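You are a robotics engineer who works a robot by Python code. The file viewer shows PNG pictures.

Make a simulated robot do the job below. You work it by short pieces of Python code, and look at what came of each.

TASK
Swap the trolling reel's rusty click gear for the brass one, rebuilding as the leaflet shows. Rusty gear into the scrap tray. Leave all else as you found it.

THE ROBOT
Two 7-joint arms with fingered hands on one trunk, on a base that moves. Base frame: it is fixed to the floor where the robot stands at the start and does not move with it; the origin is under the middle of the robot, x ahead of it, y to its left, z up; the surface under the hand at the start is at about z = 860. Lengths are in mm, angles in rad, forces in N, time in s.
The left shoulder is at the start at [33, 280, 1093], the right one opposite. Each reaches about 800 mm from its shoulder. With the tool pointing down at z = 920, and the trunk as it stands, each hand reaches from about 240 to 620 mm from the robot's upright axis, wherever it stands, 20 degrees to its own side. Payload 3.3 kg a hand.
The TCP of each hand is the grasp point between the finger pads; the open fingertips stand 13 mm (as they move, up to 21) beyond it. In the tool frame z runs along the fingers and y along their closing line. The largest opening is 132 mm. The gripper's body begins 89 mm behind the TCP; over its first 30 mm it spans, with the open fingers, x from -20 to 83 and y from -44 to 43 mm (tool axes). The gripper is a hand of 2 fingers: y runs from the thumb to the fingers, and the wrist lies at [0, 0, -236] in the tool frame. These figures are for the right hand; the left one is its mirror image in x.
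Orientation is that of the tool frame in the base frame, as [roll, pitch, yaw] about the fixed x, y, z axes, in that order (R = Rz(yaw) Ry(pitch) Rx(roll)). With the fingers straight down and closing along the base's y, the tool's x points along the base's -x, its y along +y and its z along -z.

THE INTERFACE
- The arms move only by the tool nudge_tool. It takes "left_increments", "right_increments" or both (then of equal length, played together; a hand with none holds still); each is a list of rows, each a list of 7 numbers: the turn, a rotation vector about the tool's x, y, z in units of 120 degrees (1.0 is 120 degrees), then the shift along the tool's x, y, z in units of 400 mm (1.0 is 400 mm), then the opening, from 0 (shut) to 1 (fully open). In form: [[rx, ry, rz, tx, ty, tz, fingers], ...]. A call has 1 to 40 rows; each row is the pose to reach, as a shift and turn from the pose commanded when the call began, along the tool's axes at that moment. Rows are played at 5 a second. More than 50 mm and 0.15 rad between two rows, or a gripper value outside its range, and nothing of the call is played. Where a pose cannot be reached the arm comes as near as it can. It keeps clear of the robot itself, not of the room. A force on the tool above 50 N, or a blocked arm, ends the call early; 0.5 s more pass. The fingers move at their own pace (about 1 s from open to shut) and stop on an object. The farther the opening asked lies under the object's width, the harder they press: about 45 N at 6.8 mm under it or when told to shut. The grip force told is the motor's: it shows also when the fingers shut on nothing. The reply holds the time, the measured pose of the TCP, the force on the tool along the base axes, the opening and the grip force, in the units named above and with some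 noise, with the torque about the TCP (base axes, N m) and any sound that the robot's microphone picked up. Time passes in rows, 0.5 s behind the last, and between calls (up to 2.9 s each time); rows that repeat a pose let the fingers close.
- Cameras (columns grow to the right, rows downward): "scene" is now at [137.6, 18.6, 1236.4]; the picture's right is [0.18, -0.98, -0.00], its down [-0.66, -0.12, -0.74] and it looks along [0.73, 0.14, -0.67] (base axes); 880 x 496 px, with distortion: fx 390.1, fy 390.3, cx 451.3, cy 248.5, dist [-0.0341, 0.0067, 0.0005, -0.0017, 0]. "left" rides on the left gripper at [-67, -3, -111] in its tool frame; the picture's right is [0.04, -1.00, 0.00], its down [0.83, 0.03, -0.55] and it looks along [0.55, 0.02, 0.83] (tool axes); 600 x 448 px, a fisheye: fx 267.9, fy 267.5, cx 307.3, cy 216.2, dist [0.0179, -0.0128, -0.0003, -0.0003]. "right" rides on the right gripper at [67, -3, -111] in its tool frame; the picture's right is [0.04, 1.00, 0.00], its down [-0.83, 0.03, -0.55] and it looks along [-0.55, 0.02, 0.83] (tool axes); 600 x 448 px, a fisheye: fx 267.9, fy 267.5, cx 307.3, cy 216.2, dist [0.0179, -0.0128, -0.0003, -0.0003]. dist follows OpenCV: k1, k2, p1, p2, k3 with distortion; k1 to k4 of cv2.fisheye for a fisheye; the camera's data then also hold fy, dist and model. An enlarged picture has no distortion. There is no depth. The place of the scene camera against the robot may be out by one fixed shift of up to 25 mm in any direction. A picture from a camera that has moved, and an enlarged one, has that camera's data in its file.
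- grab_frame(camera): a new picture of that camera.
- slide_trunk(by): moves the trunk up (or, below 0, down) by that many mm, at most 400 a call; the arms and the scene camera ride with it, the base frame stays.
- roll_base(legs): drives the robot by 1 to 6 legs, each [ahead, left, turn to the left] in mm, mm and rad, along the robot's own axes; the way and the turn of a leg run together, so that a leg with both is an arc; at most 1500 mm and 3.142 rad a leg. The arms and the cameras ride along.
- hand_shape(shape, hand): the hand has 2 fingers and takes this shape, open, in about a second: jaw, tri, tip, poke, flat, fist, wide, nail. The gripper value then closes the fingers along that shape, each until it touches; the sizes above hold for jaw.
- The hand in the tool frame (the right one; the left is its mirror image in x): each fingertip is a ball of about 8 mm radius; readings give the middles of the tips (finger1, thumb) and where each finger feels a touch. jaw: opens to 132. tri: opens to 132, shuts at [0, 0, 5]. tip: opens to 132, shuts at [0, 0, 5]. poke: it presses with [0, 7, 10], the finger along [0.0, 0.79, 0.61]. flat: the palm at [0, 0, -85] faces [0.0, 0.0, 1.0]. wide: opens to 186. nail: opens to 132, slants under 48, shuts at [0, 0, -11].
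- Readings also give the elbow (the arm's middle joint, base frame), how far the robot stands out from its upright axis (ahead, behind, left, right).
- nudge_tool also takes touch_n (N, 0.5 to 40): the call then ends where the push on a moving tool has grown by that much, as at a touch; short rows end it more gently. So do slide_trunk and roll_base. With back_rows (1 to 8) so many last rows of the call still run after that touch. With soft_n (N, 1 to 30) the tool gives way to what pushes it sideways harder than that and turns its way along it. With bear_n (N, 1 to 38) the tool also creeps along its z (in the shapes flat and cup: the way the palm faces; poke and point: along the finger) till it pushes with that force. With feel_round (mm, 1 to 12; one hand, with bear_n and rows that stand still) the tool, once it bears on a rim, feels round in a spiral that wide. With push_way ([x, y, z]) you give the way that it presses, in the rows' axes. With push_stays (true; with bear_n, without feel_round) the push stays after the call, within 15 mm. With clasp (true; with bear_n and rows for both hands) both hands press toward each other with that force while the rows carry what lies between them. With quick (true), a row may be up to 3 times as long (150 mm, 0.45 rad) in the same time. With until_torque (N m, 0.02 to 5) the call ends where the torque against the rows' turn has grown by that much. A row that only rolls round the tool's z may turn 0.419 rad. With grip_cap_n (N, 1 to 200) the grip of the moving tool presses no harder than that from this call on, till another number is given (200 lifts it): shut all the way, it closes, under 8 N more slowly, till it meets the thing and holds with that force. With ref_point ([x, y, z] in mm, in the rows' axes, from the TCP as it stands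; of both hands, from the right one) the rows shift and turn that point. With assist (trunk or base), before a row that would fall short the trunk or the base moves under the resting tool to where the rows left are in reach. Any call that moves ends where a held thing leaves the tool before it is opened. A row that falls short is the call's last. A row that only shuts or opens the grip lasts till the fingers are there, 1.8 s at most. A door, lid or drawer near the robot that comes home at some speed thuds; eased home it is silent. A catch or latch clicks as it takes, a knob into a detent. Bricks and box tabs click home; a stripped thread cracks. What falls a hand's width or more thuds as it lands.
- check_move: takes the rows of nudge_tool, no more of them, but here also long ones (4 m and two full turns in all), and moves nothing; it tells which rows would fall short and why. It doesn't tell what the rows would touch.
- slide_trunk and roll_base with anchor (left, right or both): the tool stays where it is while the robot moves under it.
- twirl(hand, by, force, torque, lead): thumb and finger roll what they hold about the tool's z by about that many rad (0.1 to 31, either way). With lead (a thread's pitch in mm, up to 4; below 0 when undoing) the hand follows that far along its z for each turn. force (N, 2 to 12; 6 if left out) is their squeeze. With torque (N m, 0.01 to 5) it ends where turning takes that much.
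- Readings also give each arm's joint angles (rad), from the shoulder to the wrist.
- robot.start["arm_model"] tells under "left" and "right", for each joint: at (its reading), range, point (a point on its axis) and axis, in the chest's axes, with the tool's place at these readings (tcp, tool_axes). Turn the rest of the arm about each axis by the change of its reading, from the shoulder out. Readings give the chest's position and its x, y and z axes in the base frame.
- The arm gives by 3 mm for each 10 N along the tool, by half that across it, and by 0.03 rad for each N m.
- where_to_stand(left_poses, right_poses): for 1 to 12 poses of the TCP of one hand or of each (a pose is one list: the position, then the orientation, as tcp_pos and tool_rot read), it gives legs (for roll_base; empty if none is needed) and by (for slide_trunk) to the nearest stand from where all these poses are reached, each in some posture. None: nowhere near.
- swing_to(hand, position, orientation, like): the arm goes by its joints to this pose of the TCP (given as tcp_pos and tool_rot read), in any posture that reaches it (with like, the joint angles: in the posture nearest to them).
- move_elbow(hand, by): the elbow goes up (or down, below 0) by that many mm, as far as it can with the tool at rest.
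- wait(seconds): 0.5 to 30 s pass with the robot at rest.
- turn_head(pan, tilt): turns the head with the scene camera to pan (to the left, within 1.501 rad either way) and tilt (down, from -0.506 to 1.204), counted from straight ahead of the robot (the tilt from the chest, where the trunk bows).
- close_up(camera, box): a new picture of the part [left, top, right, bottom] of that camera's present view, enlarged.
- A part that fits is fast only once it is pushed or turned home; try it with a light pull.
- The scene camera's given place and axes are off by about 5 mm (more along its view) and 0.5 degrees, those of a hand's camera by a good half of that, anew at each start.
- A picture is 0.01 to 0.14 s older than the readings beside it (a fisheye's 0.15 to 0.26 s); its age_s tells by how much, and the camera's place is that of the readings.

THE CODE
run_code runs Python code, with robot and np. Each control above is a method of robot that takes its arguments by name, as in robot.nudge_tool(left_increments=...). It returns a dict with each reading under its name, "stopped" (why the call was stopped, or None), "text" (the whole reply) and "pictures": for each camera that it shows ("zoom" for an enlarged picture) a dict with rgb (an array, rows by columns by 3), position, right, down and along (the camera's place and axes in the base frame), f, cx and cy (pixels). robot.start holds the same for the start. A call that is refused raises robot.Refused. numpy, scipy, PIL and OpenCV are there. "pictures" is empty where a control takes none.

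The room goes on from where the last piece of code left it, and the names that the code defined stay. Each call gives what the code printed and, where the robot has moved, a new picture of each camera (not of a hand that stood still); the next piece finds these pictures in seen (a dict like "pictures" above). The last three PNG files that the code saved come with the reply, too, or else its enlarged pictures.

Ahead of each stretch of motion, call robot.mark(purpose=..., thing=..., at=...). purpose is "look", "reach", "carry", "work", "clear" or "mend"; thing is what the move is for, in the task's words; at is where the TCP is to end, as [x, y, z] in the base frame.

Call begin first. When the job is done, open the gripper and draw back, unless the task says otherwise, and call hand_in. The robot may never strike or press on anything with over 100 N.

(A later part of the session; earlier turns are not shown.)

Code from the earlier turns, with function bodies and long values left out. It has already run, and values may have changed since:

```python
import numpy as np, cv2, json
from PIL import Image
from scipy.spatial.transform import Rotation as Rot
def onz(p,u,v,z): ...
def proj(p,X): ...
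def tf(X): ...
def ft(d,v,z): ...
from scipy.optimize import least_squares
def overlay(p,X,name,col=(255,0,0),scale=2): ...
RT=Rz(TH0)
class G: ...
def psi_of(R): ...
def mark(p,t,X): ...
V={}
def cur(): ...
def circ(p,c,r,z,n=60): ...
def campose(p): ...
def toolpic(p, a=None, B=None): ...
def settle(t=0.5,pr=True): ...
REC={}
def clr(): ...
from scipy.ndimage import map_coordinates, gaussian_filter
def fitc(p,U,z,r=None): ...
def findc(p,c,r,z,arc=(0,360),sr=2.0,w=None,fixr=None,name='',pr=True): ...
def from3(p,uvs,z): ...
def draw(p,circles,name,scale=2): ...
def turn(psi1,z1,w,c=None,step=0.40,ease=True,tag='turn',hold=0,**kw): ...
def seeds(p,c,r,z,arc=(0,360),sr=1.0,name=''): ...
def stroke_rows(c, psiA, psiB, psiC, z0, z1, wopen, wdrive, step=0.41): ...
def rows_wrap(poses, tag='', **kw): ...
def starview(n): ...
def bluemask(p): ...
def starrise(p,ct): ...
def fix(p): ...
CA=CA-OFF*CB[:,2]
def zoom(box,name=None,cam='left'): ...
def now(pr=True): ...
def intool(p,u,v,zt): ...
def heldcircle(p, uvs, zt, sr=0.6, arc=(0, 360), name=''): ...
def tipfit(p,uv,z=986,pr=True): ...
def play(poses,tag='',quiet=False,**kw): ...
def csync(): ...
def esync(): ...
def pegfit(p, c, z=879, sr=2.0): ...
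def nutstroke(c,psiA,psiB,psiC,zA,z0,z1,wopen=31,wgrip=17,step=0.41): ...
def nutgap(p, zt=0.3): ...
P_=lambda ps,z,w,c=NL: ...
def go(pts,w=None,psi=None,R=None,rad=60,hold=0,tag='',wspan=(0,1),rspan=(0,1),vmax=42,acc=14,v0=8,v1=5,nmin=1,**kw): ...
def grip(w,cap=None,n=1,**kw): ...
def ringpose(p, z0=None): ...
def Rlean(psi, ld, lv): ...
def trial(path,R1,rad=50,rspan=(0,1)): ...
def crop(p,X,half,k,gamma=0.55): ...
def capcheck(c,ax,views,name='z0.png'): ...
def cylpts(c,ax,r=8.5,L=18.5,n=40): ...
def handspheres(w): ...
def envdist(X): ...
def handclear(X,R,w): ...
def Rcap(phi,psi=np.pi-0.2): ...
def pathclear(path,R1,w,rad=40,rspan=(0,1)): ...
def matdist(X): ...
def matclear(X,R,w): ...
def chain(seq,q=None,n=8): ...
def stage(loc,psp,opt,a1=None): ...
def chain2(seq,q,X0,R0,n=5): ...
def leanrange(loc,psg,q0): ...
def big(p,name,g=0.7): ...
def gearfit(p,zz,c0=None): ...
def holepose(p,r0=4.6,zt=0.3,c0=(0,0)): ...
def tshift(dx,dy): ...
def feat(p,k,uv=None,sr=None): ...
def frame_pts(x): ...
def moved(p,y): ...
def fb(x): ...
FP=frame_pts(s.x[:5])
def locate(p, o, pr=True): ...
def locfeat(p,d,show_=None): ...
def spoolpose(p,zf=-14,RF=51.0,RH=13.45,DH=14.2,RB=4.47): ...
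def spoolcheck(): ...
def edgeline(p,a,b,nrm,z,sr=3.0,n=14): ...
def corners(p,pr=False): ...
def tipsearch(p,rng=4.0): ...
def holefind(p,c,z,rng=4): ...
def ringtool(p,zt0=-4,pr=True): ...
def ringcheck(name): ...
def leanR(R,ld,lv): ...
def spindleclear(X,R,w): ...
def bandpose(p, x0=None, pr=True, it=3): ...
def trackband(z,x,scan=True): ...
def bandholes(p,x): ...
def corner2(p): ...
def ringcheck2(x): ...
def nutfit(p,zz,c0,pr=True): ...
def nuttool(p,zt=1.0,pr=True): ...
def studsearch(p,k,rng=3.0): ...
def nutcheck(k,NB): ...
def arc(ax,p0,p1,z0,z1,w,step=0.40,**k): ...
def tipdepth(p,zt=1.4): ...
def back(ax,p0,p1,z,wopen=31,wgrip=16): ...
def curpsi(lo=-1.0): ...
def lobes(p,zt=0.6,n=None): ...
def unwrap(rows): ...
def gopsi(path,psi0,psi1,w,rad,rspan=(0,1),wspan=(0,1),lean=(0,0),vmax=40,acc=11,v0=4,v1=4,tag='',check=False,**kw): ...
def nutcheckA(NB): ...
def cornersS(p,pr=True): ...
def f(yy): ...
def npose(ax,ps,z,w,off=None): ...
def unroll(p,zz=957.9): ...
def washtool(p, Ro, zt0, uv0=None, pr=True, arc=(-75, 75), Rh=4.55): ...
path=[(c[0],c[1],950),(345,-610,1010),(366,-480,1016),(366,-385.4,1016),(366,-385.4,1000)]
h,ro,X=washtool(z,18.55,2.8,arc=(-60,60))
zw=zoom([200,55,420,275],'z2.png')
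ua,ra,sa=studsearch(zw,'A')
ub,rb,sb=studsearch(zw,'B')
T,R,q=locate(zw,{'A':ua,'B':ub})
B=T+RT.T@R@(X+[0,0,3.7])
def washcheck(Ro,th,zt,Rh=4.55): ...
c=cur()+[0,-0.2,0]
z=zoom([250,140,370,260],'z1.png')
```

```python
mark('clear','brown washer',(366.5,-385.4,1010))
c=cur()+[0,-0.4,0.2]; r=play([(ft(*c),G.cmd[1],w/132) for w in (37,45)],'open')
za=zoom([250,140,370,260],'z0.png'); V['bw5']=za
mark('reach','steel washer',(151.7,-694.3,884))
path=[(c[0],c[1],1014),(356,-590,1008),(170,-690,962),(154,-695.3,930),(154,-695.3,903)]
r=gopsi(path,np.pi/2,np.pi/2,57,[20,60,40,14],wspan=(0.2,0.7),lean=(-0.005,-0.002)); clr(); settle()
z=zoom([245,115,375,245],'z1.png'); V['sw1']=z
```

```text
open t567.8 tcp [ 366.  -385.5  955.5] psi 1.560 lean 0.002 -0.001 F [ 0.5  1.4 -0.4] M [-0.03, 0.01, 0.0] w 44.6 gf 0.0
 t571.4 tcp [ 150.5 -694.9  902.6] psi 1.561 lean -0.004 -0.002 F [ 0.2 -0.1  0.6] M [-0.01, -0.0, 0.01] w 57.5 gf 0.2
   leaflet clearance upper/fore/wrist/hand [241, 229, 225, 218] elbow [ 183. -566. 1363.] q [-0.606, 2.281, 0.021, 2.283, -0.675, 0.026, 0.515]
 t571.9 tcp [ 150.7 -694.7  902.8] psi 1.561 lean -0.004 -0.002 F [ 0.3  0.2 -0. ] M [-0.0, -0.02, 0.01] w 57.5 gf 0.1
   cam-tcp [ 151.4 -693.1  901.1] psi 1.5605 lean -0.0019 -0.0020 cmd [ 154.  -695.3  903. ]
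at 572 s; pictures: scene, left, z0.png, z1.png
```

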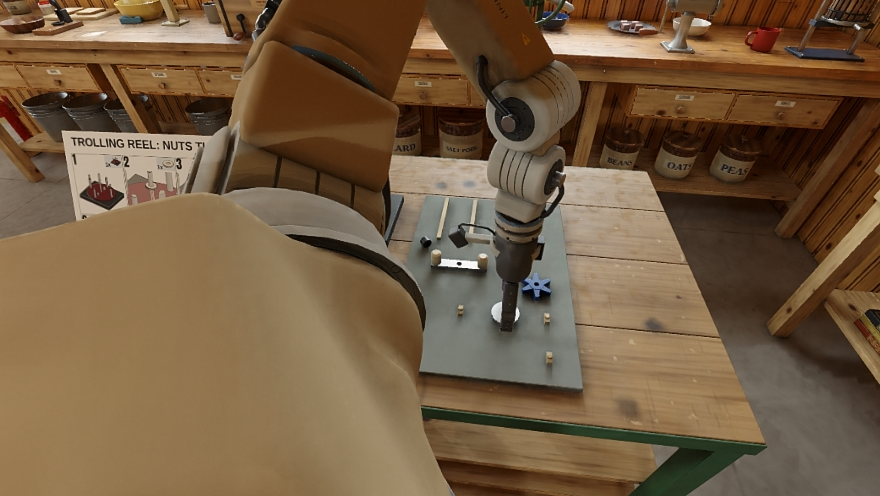

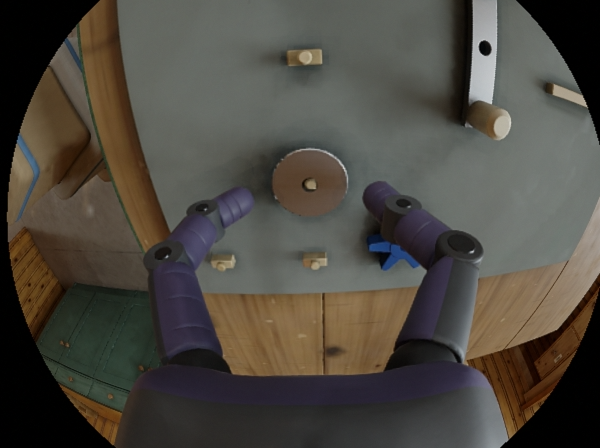

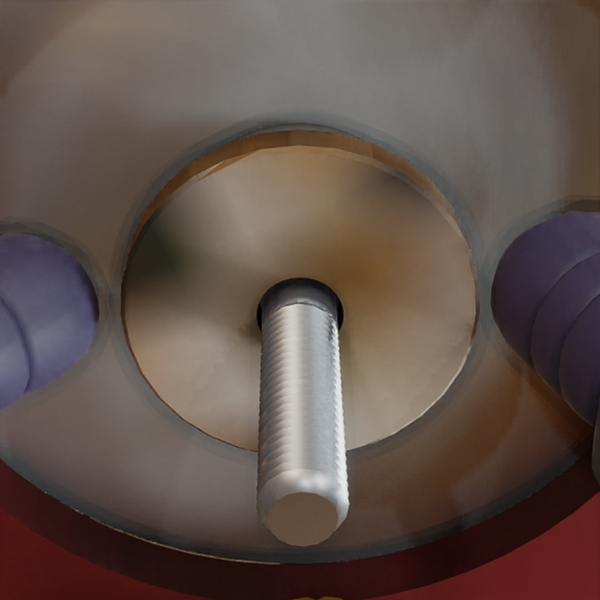

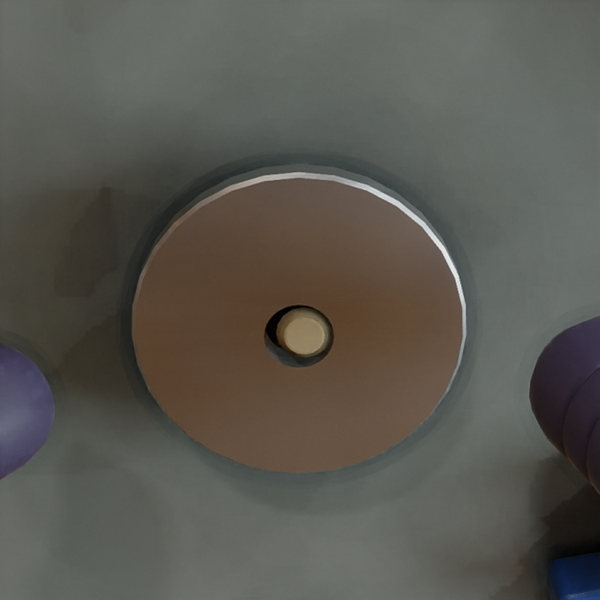

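```python
def washouter(p,Ro,zt,h0,pr=True):
    q=toolpic(p); im=gaussian_filter(p['rgb'].astype(float),(0.8,0.8,0)); red=im[...,0]-im[...,2]; h=np.array(h0[:2],float); ro=Ro
    ts=np.radians(np.r_[np.arange(-60,61,3),np.arange(120,241,3)])
    for sr in (2.0,1.0):
        rs=np.linspace(ro-sr,ro+sr,41); L=np.stack([h[0]+rs[None]*np.cos(ts)[:,None],h[1]+rs[None]*np.sin(ts)[:,None],np.full((len(ts),41),zt)],-1)
        uv=proj(q,L.reshape(-1,3)); v=map_coordinates(red,[uv[:,1],uv[:,0]],order=1,mode='nearest').reshape(len(ts),41)
        i=np.gradient(v,axis=1)[:,2:-2].argmin(1)+2; P=L[np.arange(len(ts)),i][:,:2]
        s=least_squares(lambda y:np.linalg.norm(P-y[:2],axis=1)-y[2],[*h,ro],loss='cauchy',f_scale=0.1); h=s.x[:2]; ro=s.x[2]
    if pr: print('   outer fit',h.round(2).tolist(),'r %.2f at zt %.1f'%(ro,zt),'res %.2f'%np.median(abs(s.fun)))
    return h,ro
h,ro,X=washtool(z,21.6,22,(299,336),arc=(-60,60),Rh=4.6); washouter(z,21.6,22,h); washouter(V['sw_rest'],21.6,4.0,(0.3,0.1)); washtool(V['sw_rest'],21.6,4.0,(288,360),arc=(-60,60),Rh=4.6)
```

```text
washer at zt0 [0.28, -1.33] hole r 4.55 outer 21.42 -> scaled [0.86, -1.31, 23.14]
   outer fit [0.31, -1.21] r 21.41 at zt 22.0 res 0.05
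   outer fit [0.43, 0.16] r 21.34 at zt 4.0 res 0.04
   washer at zt0 [0.38, 0.12] hole r 4.54 outer 21.48 -> scaled [0.77, 0.14, 4.66]
at 572 s; pictures: none, as the robot has not moved
```

```python
c=cur()+tshift(0.3,-1.25)+[0,0,-18.7]
r=go([(c[0],c[1],c[2]+9),c],w=50,rad=5,vmax=4.5,acc=2,v0=3,v1=1.5,touch_n=2.5); settle()
z=zoom([250,140,370,260],'z0.png'); h,ro=washouter(z,21.4,3.0,(0,0)); X=CA+(np.array([*h,3.0])-CA)*21.4/ro; print(X)
if not r['stopped'] and np.hypot(*X[:2])<2.5 and 1.5<X[2]<5:
    c=cur()+tshift(X[0],X[1]+0.4)+[0,0,-np.clip(X[2]-3.0,0,1)]
    r=play([(ft(*c),G.cmd[1],w/132) for w in (46,36.5,36.5,36.5)],'grip',grip_cap_n=4)
    zg=zoom([250,140,370,260],'z1.png'); washouter(zg,21.4,3.0,(0,0))
```

```text
t573.4 tcp [ 153.2 -694.5  884.5] psi 1.561 lean -0.004 -0.002 F [ 0.3 -0.7  0.4] M [0.01, 0.0, -0.04] w 49.6 gf 0.1
 t573.9 tcp [ 153.2 -694.4  884.4] psi 1.561 lean -0.004 -0.002 F [-0.  -0.1  0.1] M [0.04, -0.03, 0.0] w 49.9 gf 0.0
   cam-tcp [ 152.9 -694.5  883.8] psi 1.5601 lean -0.0025 -0.0024 cmd [ 155.2 -695.6  884.3]
   outer fit [-0.32, 1.13] r 21.55 at zt 3.0 res 0.07
[-0.8  1.1  2.2]
grip t575.2 tcp [ 151.9 -695.4  882.5] psi 1.561 lean -0.004 -0.002 F [ 0.  -0.   0.2] M [0.03, 0.02, 0.0] w 37.8 gf 3.9
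   > left_touch: [[0.1, 20.3, 5.2], [-0.3, -21.3, 5.4]]
   outer fit [0.48, -0.98] r 21.28 at zt 3.0 res 0.04
at 575 s; pictures: scene, left, z0.png, z1.png
```

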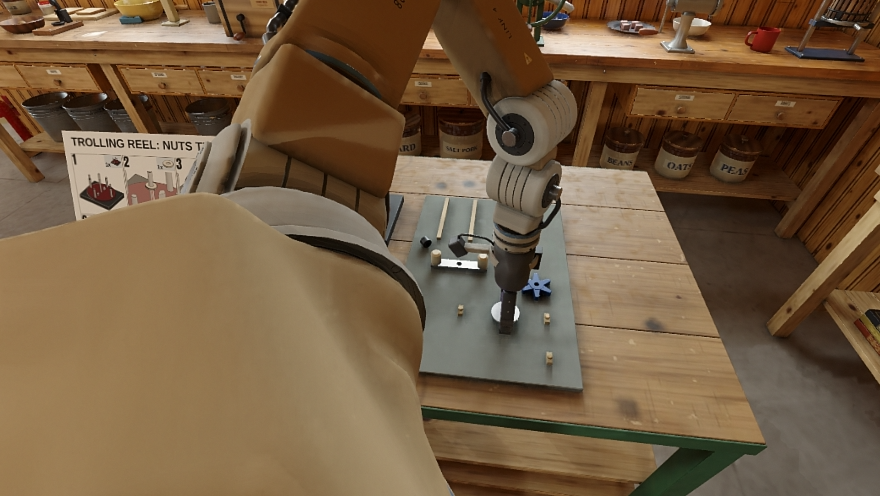

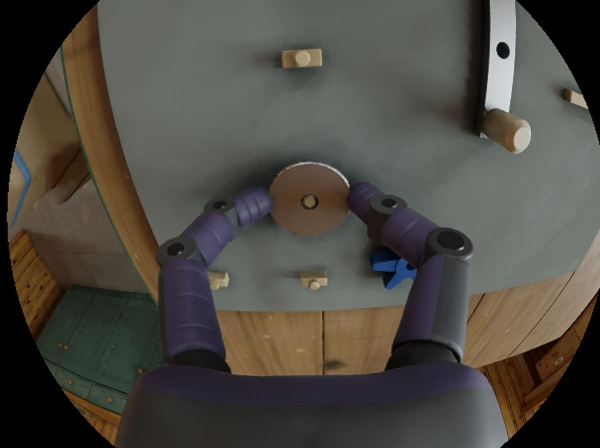

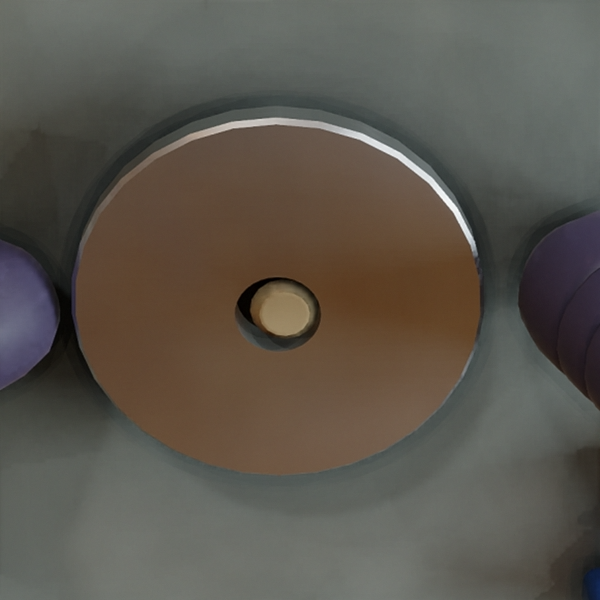

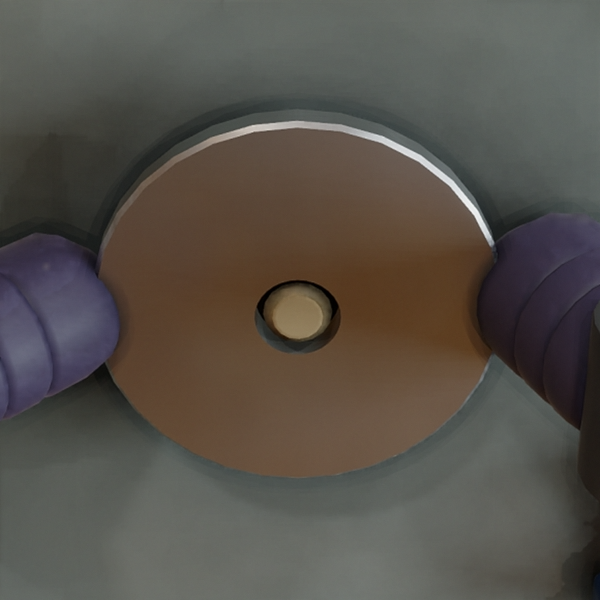

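```python
mark('carry','steel washer',(366.5,-385.4,958.5))
c=cur(); path=[(c[0],c[1],950),(345,-620,1010),(366.3,-480,1016),(366.3,-384.5,1016),(366.3,-384.5,1000)]
r=gopsi(path,np.pi/2,np.pi/2,None,[30,60,50,10],lean=(-0.003,0),v0=1.5,v1=3,acc=6,vmax=36); clr(); settle()
z=zoom([250,140,370,260],'z1.png'); h,ro=washouter(z,21.4,3.5,(0.7,-1)); washtool(z,21.4,3.5,arc=(-60,60))
zw=zoom([200,55,420,275],'z2.png'); ua,ra,sa=studsearch(zw,'A'); ub,rb,sb=studsearch(zw,'B'); print(ua,ra,sa,ub,rb,sb)
T,R,q=locate(zw,{'A':ua,'B':ub}); X=np.array([*h,3.5]); B=T+RT.T@R@(X+[0,0,3]); print('hole bottom',B)
```

```text
t579.7 tcp [ 365.  -384.7 1000.2] psi 1.561 lean -0.004 -0.002 F [ 0.7 -0.1 -0.7] M [0.05, 0.0, 0.03] w 38.4 gf 4.1
   > left_touch: [[-0.4, 20.0, 4.4], [0.5, -21.0, 3.7]]
   leaflet clearance upper/fore/wrist/hand [245, 198, 193, 155] elbow [ 148. -417. 1375.] q [0.166, 2.201, -1.246, 1.34, -0.613, 0.822, -0.724]
 t580.2 tcp [ 364.9 -385.  1000.1] psi 1.561 lean -0.004 -0.002 F [-0.1 -0.1 -0.7] M [0.03, 0.01, -0.01] w 38.4 gf 4.2
   > left_touch: [[0.4, 20.2, 5.2], [0.2, -21.5, 4.3]]
   cam-tcp [ 366.  -383.9  998.1] psi 1.5621 lean -0.0023 -0.0034 cmd [ 366.3 -384.5 1000. ]
   outer fit [0.49, -0.69] r 20.94 at zt 3.5 res 0.11
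   washer at zt0 [0.65, -0.64] hole r 4.51 outer 21.10 -> scaled [1.64, -0.61, 5.17]
[305.2 509.6] 1.9128240565048749 38.35498510173336 [285.3 102.1] 1.9532527270327122 73.61714834277025
   located tcp [365.19, -385.33, 999.23] shift [-0.814, -1.352, 1.056, -0.001, 0.0, 0.0] res [ 0.   0.1 -0.1  0. ]
hole bottom [ 365.9 -385.9  992.7]
at 580 s; pictures: scene, left, z1.png, z2.png
```

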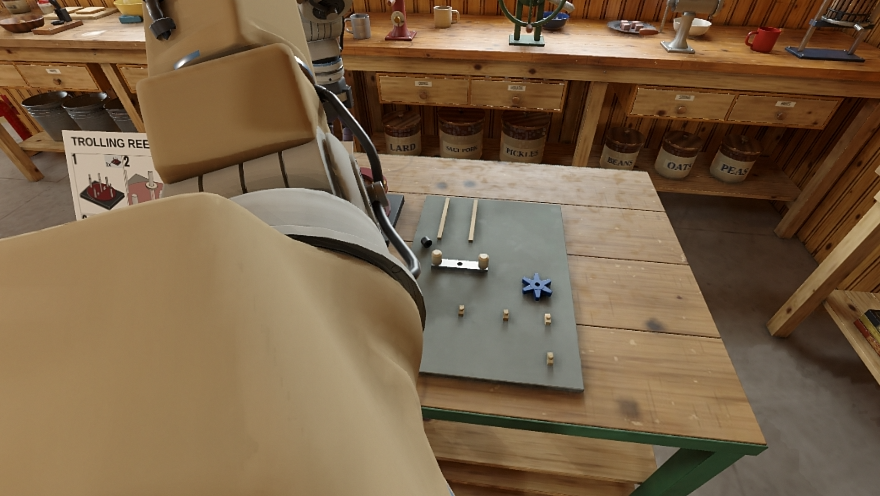

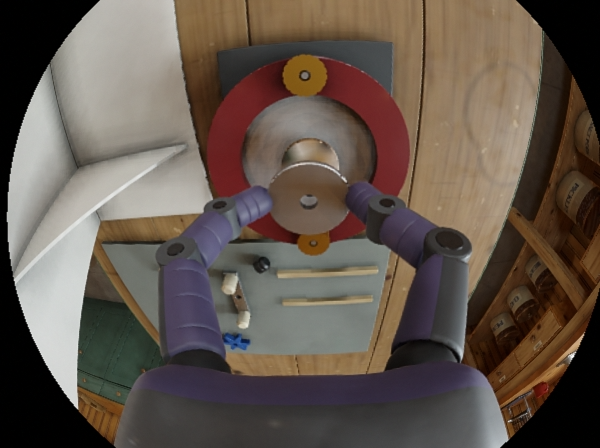

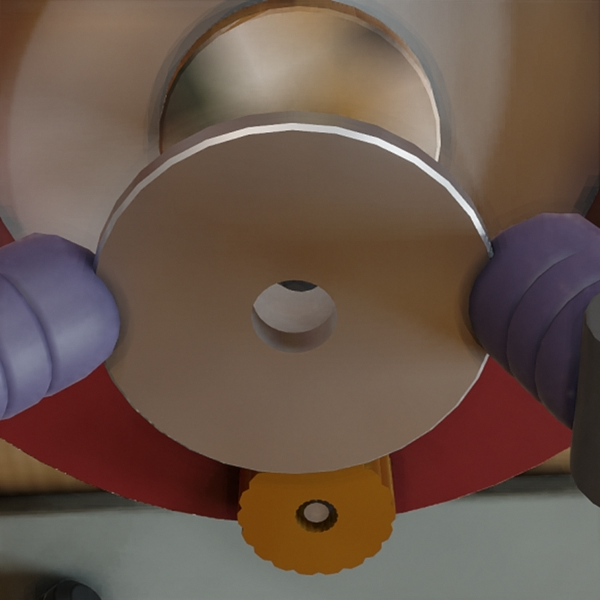

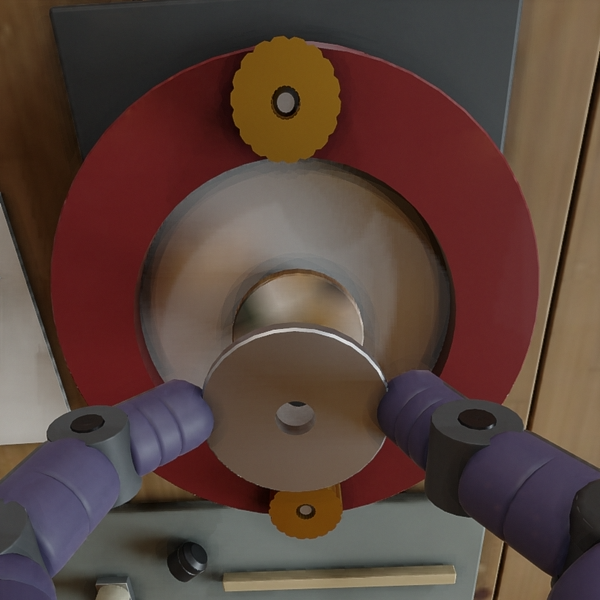

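```python
c=cur()+[0.6,0.55,-5.6]
r=go([c],nmin=4,vmax=3,v0=2,v1=1,acc=1.5); settle(); e=washcheck(21.1,3.0,3.5)
```

```text
t581.0 tcp [ 365.8 -384.   994.2] psi 1.561 lean -0.004 -0.002 F [-0.1  0.3 -0.4] M [0.0, 0.02, 0.0] w 38.4 gf 3.8
   > left_touch: [[0.0, 19.6, 5.0], [-0.2, -21.1, 3.3]]
 t581.5 tcp [ 365.8 -384.   994.3] psi 1.561 lean -0.004 -0.002 F [ 0.2  0.4 -0.6] M [0.04, 0.01, 0.02] w 38.4 gf 3.7
   > left_touch: [[0.3, 20.0, 5.1], [0.1, -20.7, 3.7]]
   cam-tcp [ 365.6 -384.2  995.1] psi 1.5610 lean -0.0024 -0.0034 cmd [ 366.9 -383.9  994.4]
   washer at zt0 [0.68, -0.65] hole r 4.51 outer 21.04 -> scaled [0.88, -0.64, 3.84]
   located tcp [365.43, -384.69, 994.48] shift [-0.22, -0.488, -0.656, 0.0, 0.0, 0.001] res [ 0.3 -0.1 -0.2  0.1]
hole bottom [ 366.  -385.6  987.6] err [ 0.5  0.2 -1.6]
at 582 s; pictures: scene, left, z1.png
```

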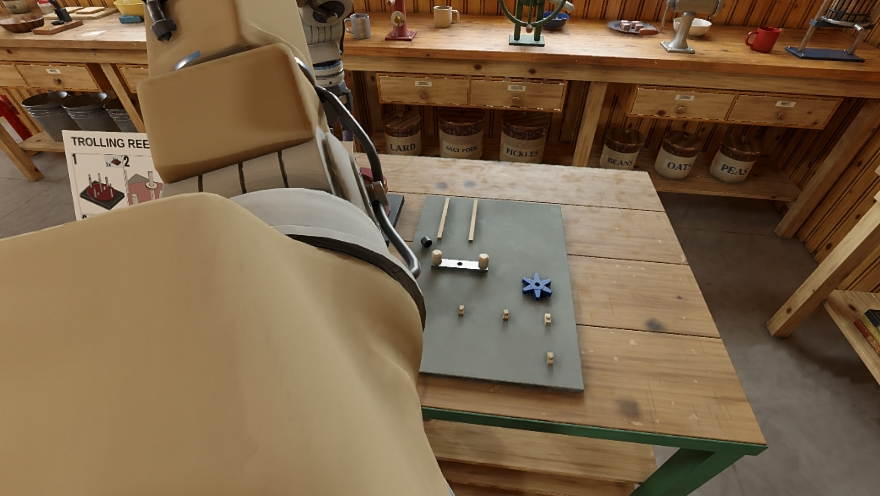

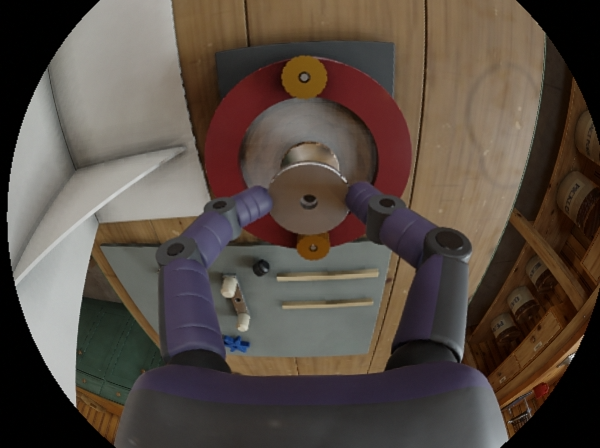

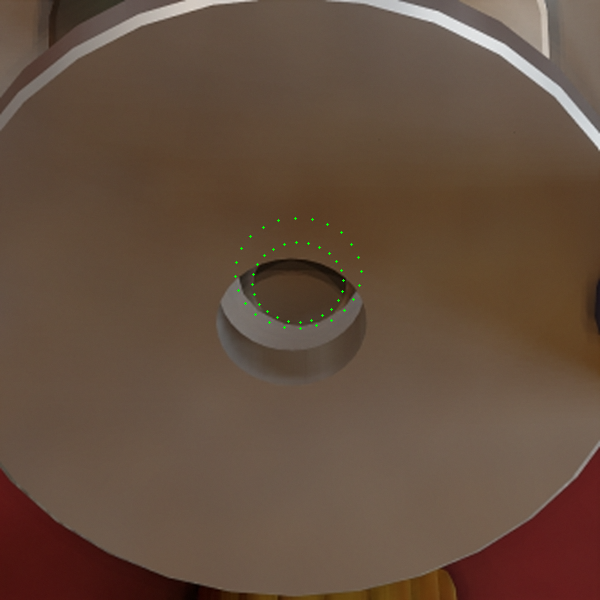

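```python
c=cur()+[0.55,0.25,0]
r=play([(ft(*(c-[0,0,d])),G.cmd[1],G.g) for d in (0.4,1.3,2.4,3.8,5.5,8,11.5,15.5,20,24.5,28.5,31.5,33.5,34.8,35.8)],'down',touch_n=2); settle()
z=zoom([250,140,370,260],'z1.png'); V['sw4']=z
```

```text
down t585.4 tcp [ 366.2 -384.4  959.7] psi 1.561 lean -0.004 -0.002 F [ 0.4 -0.4 -0.5] M [0.0, 0.0, 0.02] w 37.9 gf 4.8
   > left_touch: [[0.4, 18.8, 5.3], [0.0, -22.3, 3.6]]
   > stopped in row 15 (left hand): the force on the tool changed by as much as was asked; the commanded pose now lies on the row's line, as far along as the tool got
 t585.9 tcp [ 366.3 -384.7  959.7] psi 1.561 lean -0.004 -0.002 F [-1.2 -0.3 -0.4] M [-0.02, 0.04, -0.02] w 37.9 gf 4.4
   > left_touch: [[0.1, 18.8, 5.5], [-0.6, -22.2, 4.2]]
   cam-tcp [ 367.2 -384.9  959.8] psi 1.5629 lean -0.0032 -0.0039 cmd [ 366.2 -384.4  959.7]
at 586 s; pictures: scene, left, z1.png
```

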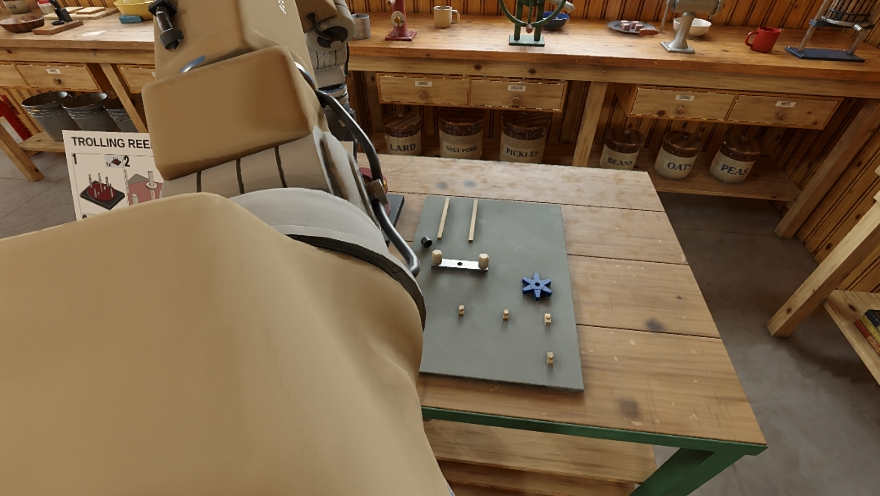

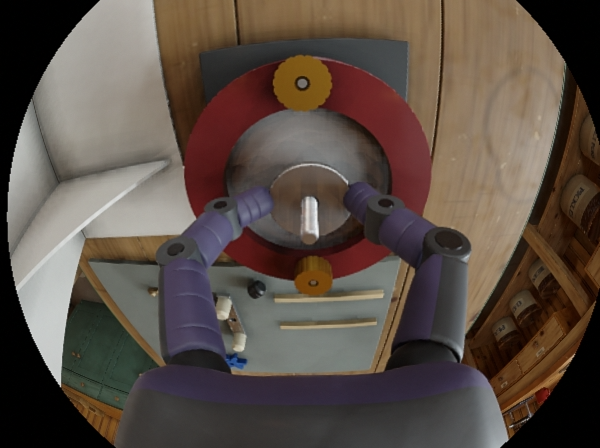

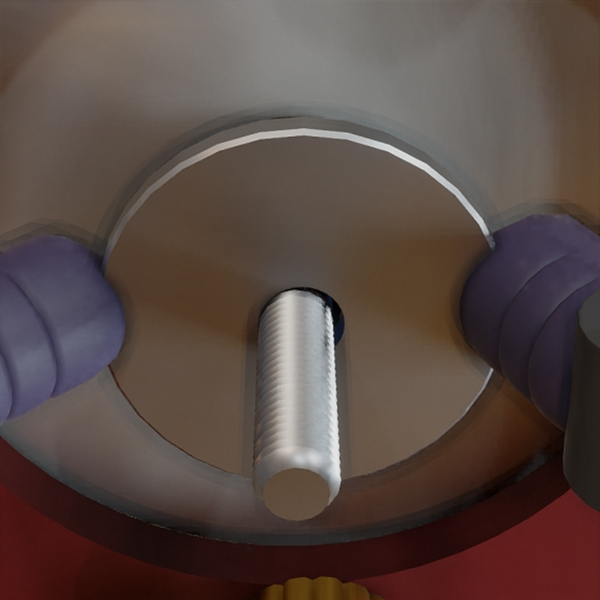

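```python
mark('clear','steel washer',(366.5,-385.4,1010))
c=cur()+[-0.4,0,0]; r=play([(ft(*c),G.cmd[1],w/132) for w in (43,51)],'open')
za=zoom([250,140,370,260],'z0.png'); V['sw5']=za
mark('reach','blue star',(215.7,-745.4,883.6))
path=[(c[0],c[1],1014),(356,-590,1008),(225,-740,962),(215,-745.4,930),(215,-745.4,905)]
r=gopsi(path,np.pi/2,np.pi,48,[20,60,40,14],rspan=(0.2,0.85),wspan=(0.2,0.7),lean=(-0.003,-0.002)); clr(); settle()
z=zoom([240,110,380,250],'z1.png'); V['st1']=z
ims=[cv2.resize(p['rgb'],(500,500),interpolation=cv2.INTER_AREA) for p in (REC['star_inhand'],REC['star_view'],V['j1'],V['k1'],V['l1'],V['q1'])]
for p in (REC['star_inhand'],REC['star_view'],V['j1'],V['k1'],V['l1'],V['q1']): print(tf(campose(p)[0]),round(psi_of(campose(p)[1]),3),p['f'])
Image.fromarray(np.vstack([np.hstack(ims[:3]),np.hstack(ims[3:])])).save('a1.png')
```

```text
open t587.2 tcp [ 366.8 -384.8  959.8] psi 1.561 lean -0.004 -0.002 F [-0.9  0.4  0. ] M [-0.04, 0.01, 0.01] w 51.3 gf 0.0
 t591.1 tcp [ 213.5 -743.3  904.3] psi 3.137 lean -0.003 0.002 F [0.7 0.3 0.1] M [-0.03, 0.02, -0.01] w 47.2 gf 0.0
   leaflet clearance upper/fore/wrist/hand [219, 227, 266, 265] elbow [ 198. -573. 1330.] q [-0.791, 2.201, 0.307, 1.916, -0.871, 0.206, 1.894]
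 t591.6 tcp [ 212.9 -743.1  903.8] psi 3.134 lean -0.002 -0.006 F [-0.6  0.1  0.2] M [-0.03, 0.01, 0.01] w 47.2 gf 0.1
   cam-tcp [ 213.  -743.1  904.5] psi 3.1352 lean -0.0016 -0.0022 cmd [ 215.  -745.4  905. ]
[ 366.  -382.4  971.5] -1.566 1167.5
[ 217.9 -745.   879.7] -3.132 1167.5
[ 365.6 -384.6 1000.8] 0.522 608.0
[ 366.8 -386.5  967.1] 0.523 1167.5
[ 366.6 -385.5  965. ] 1.055 1167.5
[ 215.6 -744.9  883. ] -3.132 1167.5
at 592 s; pictures: scene, left, z0.png, z1.png, a1.png
```

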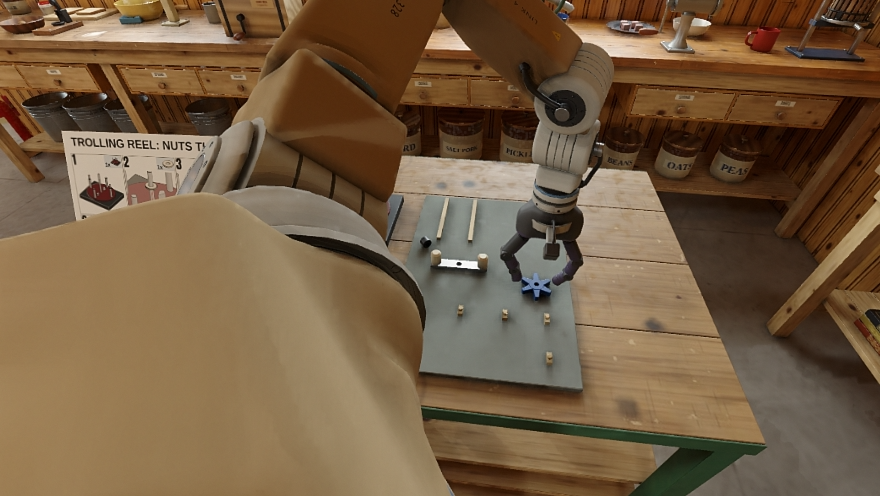

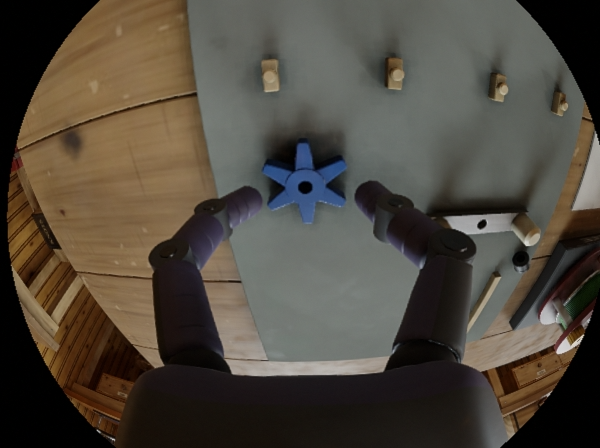

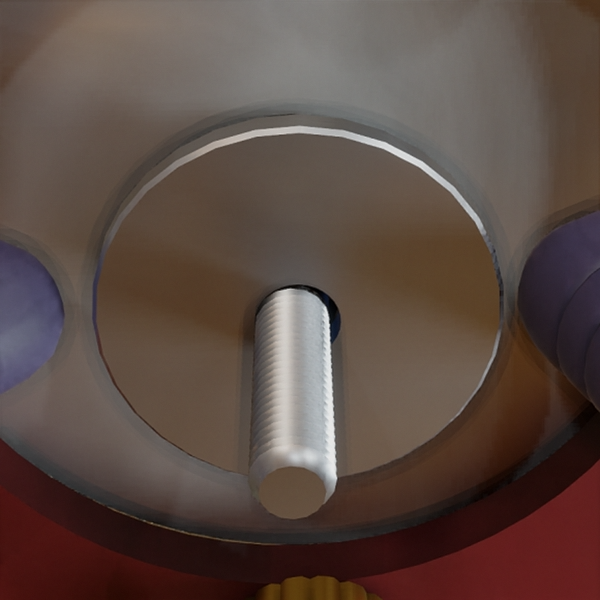

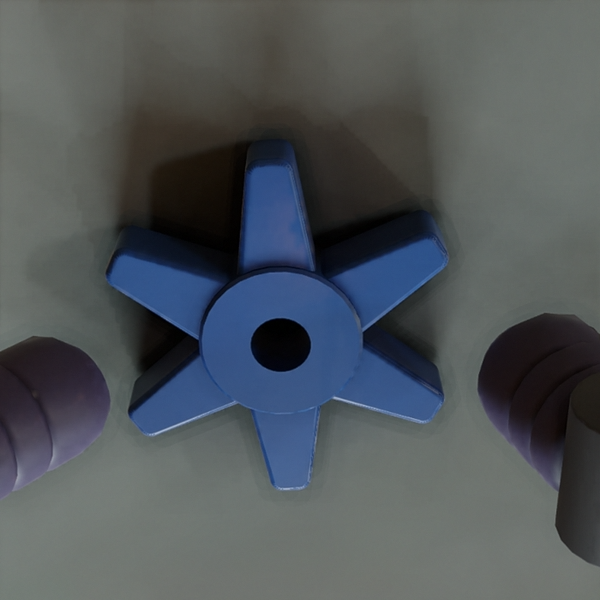

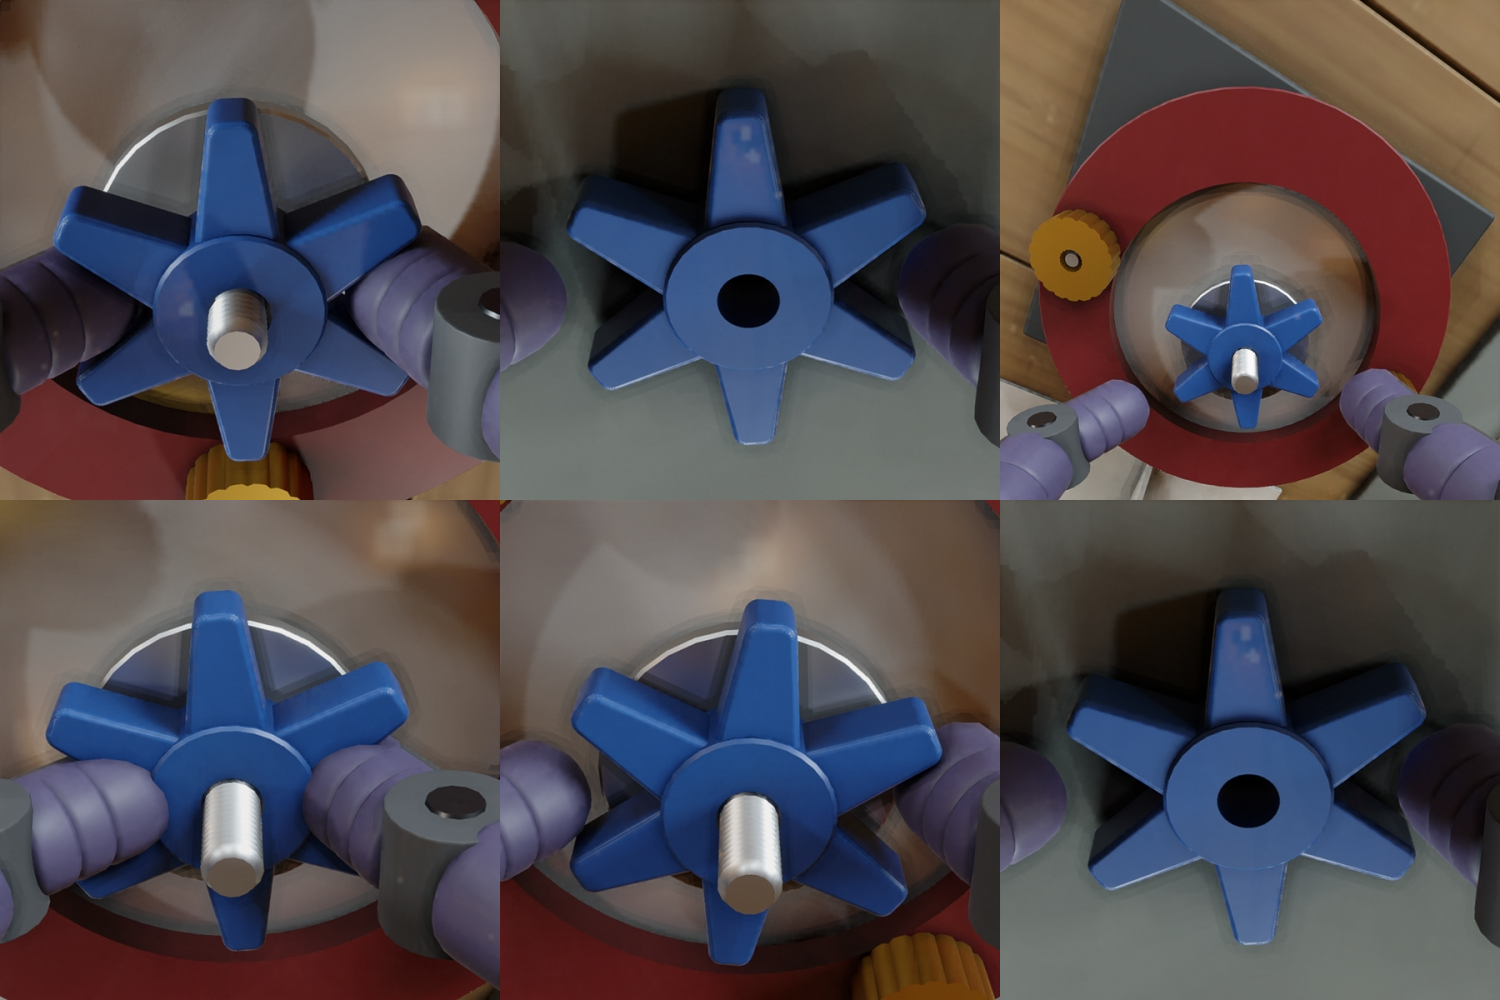

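```python
def circtool(p,h0,r0,zt,arcs=((0,360),),srs=(1.5,0.8,0.5),w=None):
    q=toolpic(p); im=gaussian_filter(p['rgb'].astype(float),(0.8,0.8,0)); h=np.array(h0[:2],float); ts=np.radians(np.concatenate([np.arange(a,b,4) for a,b in arcs]))
    for sr in srs:
        rs=np.linspace(r0-sr,r0+sr,41); L=np.stack([h[0]+rs[None]*np.cos(ts)[:,None],h[1]+rs[None]*np.sin(ts)[:,None],np.full((len(ts),41),zt)],-1)
        uv=proj(q,L.reshape(-1,3)); v=np.stack([map_coordinates(im[...,k],[uv[:,1],uv[:,0]],order=1,mode='nearest').reshape(len(ts),41) for k in range(3)],-1)
        g=np.gradient(v,axis=1); s_=np.linalg.norm(g,axis=2) if w is None else g@np.array(w)
        i=s_[:,2:-2].argmax(1)+2; P=L[np.arange(len(ts)),i][:,:2]
        s=least_squares(lambda y:np.linalg.norm(P-y[:2],axis=1)-y[2],[*h,r0],loss='cauchy',f_scale=0.1); h=s.x[:2]; r0=s.x[2]
    return h,r0,float(np.median(abs(s.fun)))
for nm,p,tip,hub in (('l1',V['l1'],(300,470),(300,380)),('inhand',REC['star_inhand'],(286,421),(288,374))):
    t,R=campose(p); ht,rt,e=circtool(p,intool(p,*tip,t[2]-986),2.87,t[2]-986,srs=(0.6,0.4)); print(nm,'tip',ht.round(2),round(rt,2))
    for zz in np.arange(966,976,2.):
        h,r_,e=circtool(p,intool(p,*hub,t[2]-zz),11.9*(111+t[2]-zz)/(111+t[2]-(968 if nm=='l1' else 973)),t[2]-zz,arcs=((30,150),(210,330)),srs=(1.0,0.5)); print('   ',zz,h.round(2),round(r_,2),round(e,2))
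t,R=campose(z)
for zz in (881,882.5,884):
    print(zz,circtool(z,intool(z,281,345,t[2]-zz),4.4,t[2]-zz),circtool(z,intool(z,281,345,t[2]-zz),11.9,t[2]-zz,arcs=((30,150),(210,330)),srs=(1.0,0.5)))
tipsS=[(269,166),(445,255),(436,414),(290,488),(139,427),(110,275)]; P=np.array([tf(onz(z,u,v,879))[:2] for u,v in tipsS]); cS=P.mean(0); print(cS,np.linalg.norm(P-cS,axis=1),np.degrees(np.angle(np.exp(6j*np.arctan2(*(P-cS).T[::-1])).sum()))/6)
```

```text
l1 tip [-1.3 -1.2] 2.92
    966.0 [ 0.1 -1.1] 11.95 0.08
    968.0 [-1.1 -1.1] 11.74 0.08
    970.0 [-2.3 -1.1] 11.53 0.07
    972.0 [-3.5 -1.2] 11.32 0.08
    974.0 [-4.7 -1.2] 11.11 0.08
inhand tip [-3.3  0.3] 2.83
    966.0 [3.8 0.5] 12.32 0.07
    968.0 [2.6 0.4] 12.11 0.08
    970.0 [1.4 0.4] 11.91 0.08
    972.0 [0.2 0.3] 11.7 0.07
    974.0 [-1.   0.2] 11.49 0.06
881 (array([2.5, 1.4]), np.float64(4.33303825265518), 0.020677854982724675) (array([2.6, 1.3]), np.float64(11.492424942533516), 0.08630572803579195)
882.5 (array([1.7, 1.3]), np.float64(4.2844568369361795), 0.01757200814325044) (array([1.7, 1.1]), np.float64(11.50523284869665), 0.0770114398776851)
884 (array([0.9, 1.3]), np.float64(4.237949347636736), 0.022568824592011705) (array([1. , 1.2]), np.float64(11.234834501436136), 0.08985615866348962)
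[ 216.5 -744.4] [26.7 26.9 26.4 25.7 26.2 26.6] 0.6009106367306639
at 592 s; pictures: none, as the robot has not moved
```

```python
c=cur()+tshift(1.7,1.3)+[0,0,-20.4]
r=go([(c[0],c[1],c[2]+10),c],R=Rlean(np.pi+0.016,-0.001,0),w=44,rad=5,vmax=4.5,acc=2,v0=3,v1=1.5,touch_n=2.5); settle()
z=zoom([245,125,375,255],'z0.png'); h,r_,e=circtool(z,(0,0),4.3,1.5,srs=(2.5,1.0,0.5)); print(h,r_,e)
if not r['stopped'] and np.hypot(*h)<2.5:
    c=cur()+tshift(h[0],h[1]+0.3)
    r=play([(ft(*c),G.cmd[1],w/132) for w in (38,33,28,28,28)],'grip',grip_cap_n=5); settle()
    z=zoom([245,125,375,255],'z1.png'); V['st2']=z; print(circtool(z,(0,0),4.3,1.5,srs=(2.5,1.0,0.5)))
```

```text
t593.3 tcp [ 216.2 -744.8  885.1] psi -3.132 lean 0.004 0.001 F [ 0.5 -0.5 -0.6] M [0.02, -0.0, 0.02] w 44.8 gf 0.0
 t593.8 tcp [ 216.3 -744.8  884.8] psi -3.132 lean 0.004 0.001 F [-0.1 -0.2  0.2] M [0.03, -0.02, 0.02] w 44.9 gf 0.0
   cam-tcp [ 215.4 -743.9  882.8] psi -3.1315 lean 0.0039 0.0023 cmd [ 216.7 -746.7  884.6]
[0.6 0.1] 4.275524889476386 0.016999891284273705
grip t595.7 tcp [ 215.4 -745.3  883.8] psi -3.132 lean 0.004 0.001 F [-0.1 -0.1  0.1] M [0.0, 0.0, 0.0] w 29.4 gf 4.7
   > left_touch: [[-0.1, 17.3, 3.3], [0.2, -18.6, 3.9]]
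 t596.2 tcp [ 215.4 -745.4  883.8] psi -3.132 lean 0.004 0.001 F [-0.   0.2  0.9] M [0.02, -0.0, -0.01] w 28.6 gf 5.0
   > left_touch: [[-0.8, 16.8, 5.1], [-0.2, -19.2, 3.7]]
   cam-tcp [ 214.9 -744.   882.8] psi -3.1315 lean 0.0049 0.0007 cmd [ 217.3 -747.1  884.6]
(array([-1.3, -1.2]), np.float64(4.26051046920338), 0.021022917575020728)
at 596 s; pictures: scene, left, z0.png, z1.png
```

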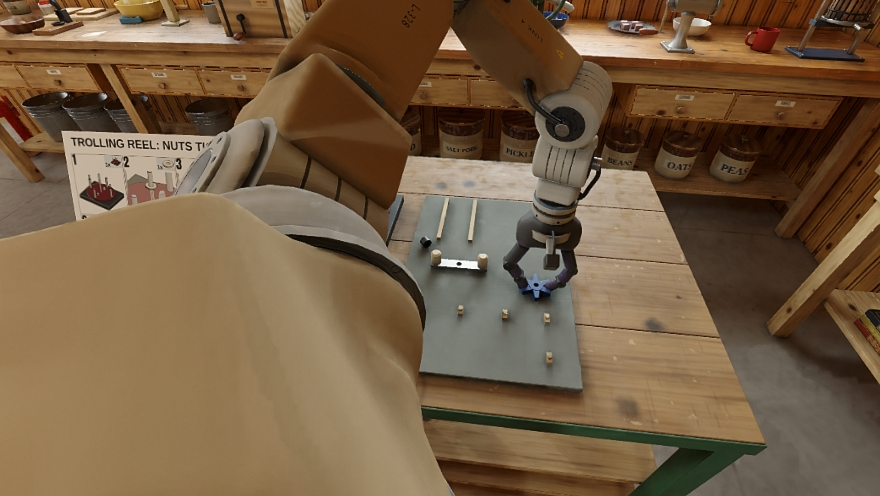

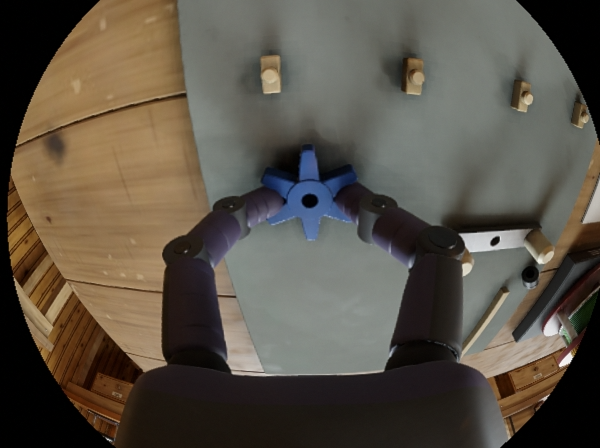

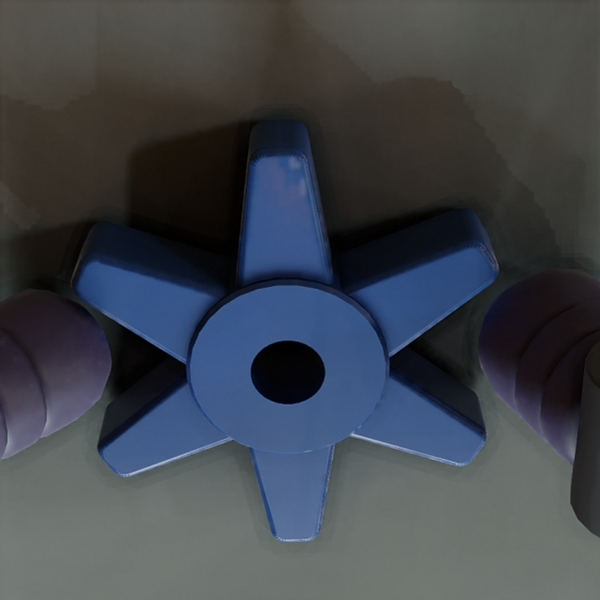

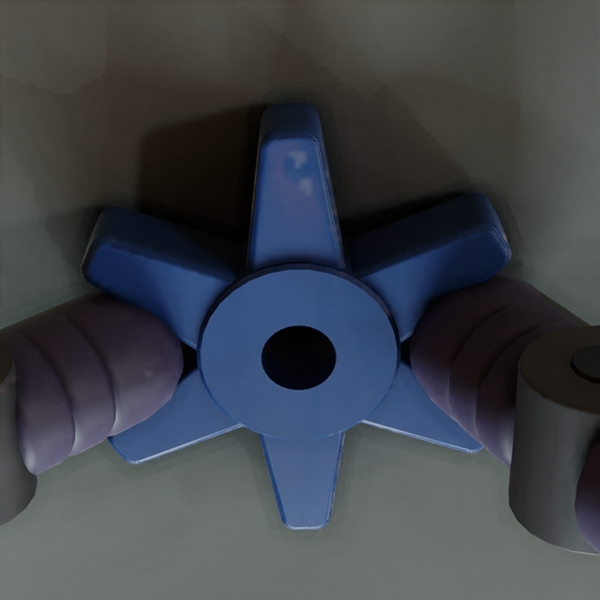

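```python
mark('carry','blue star',(366.5,-385.4,974))
c=cur(); r=go([c+[0,0,24]],vmax=8,acc=2,v0=1.5,v1=7)
z=zoom([245,125,375,255],'z1.png'); V['st3']=z
def startool(p,zt,uv=None,pr=True):
    h0=(0,0) if uv is None else intool(p,*uv,zt)[:2]
    ho,ro,e=circtool(p,h0,11.7,zt,arcs=((-70,70),),srs=(2.0,1.0,0.5)) if False else circtool(p,h0,11.7,zt,arcs=((30,150),(210,330)),srs=(1.5,1.0,0.5))
    if pr: print('   hub',ho.round(2),'r %.2f res %.2f'%(ro,e),'-> zt %.1f'%((111+zt)*11.72/ro-111))
    return ho,ro
for p,uv in ((V['st2'],(299,358)),(z,(299,358)),(V['q1'],(297,361))): print(circtool(p,intool(p,*uv,1.5),4.3,1.5)); startool(p,1.5,uv)
startool(REC['star_inhand'],0,(288,374)); startool(V['l1'],-3.3,(300,380))
ims=[cv2.resize(p['rgb'][230:500,160:430],(675,675),interpolation=cv2.INTER_CUBIC) for p in (z,V['l1'])]
Image.fromarray(np.clip(np.hstack(ims)*1.5,0,255).astype(np.uint8)).save('a1.png')
```

```text
t597.8 tcp [ 216.2 -744.4  908.1] psi -3.132 lean 0.004 0.001 F [-0.2  0.  -0.3] M [0.0, 0.0, 0.0] w 28.8 gf 5.1
   > left_touch: [[0.1, 15.9, 5.1], [0.1, -17.9, 4.4]]
(array([-1.3, -1.2]), np.float64(4.260673891379029), 0.018232630437853725)
   hub [-1.2 -1.2] r 11.24 res 0.03 -> zt 6.3
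(array([-1.4, -1. ]), np.float64(4.26295526884887), 0.018207073613476066)
   hub [-1.4 -1. ] r 11.22 res 0.03 -> zt 6.5
(array([-0.8, -1.1]), np.float64(4.296390912090895), 0.012506107319665727)
   hub [-0.8 -1.1] r 11.34 res 0.04 -> zt 5.3
   hub [0.5 0.3] r 11.75 res 0.07 -> zt -0.3
   hub [-1.3 -1.1] r 11.71 res 0.08 -> zt -3.2
at 598 s; pictures: scene, left, z1.png, a1.png
```

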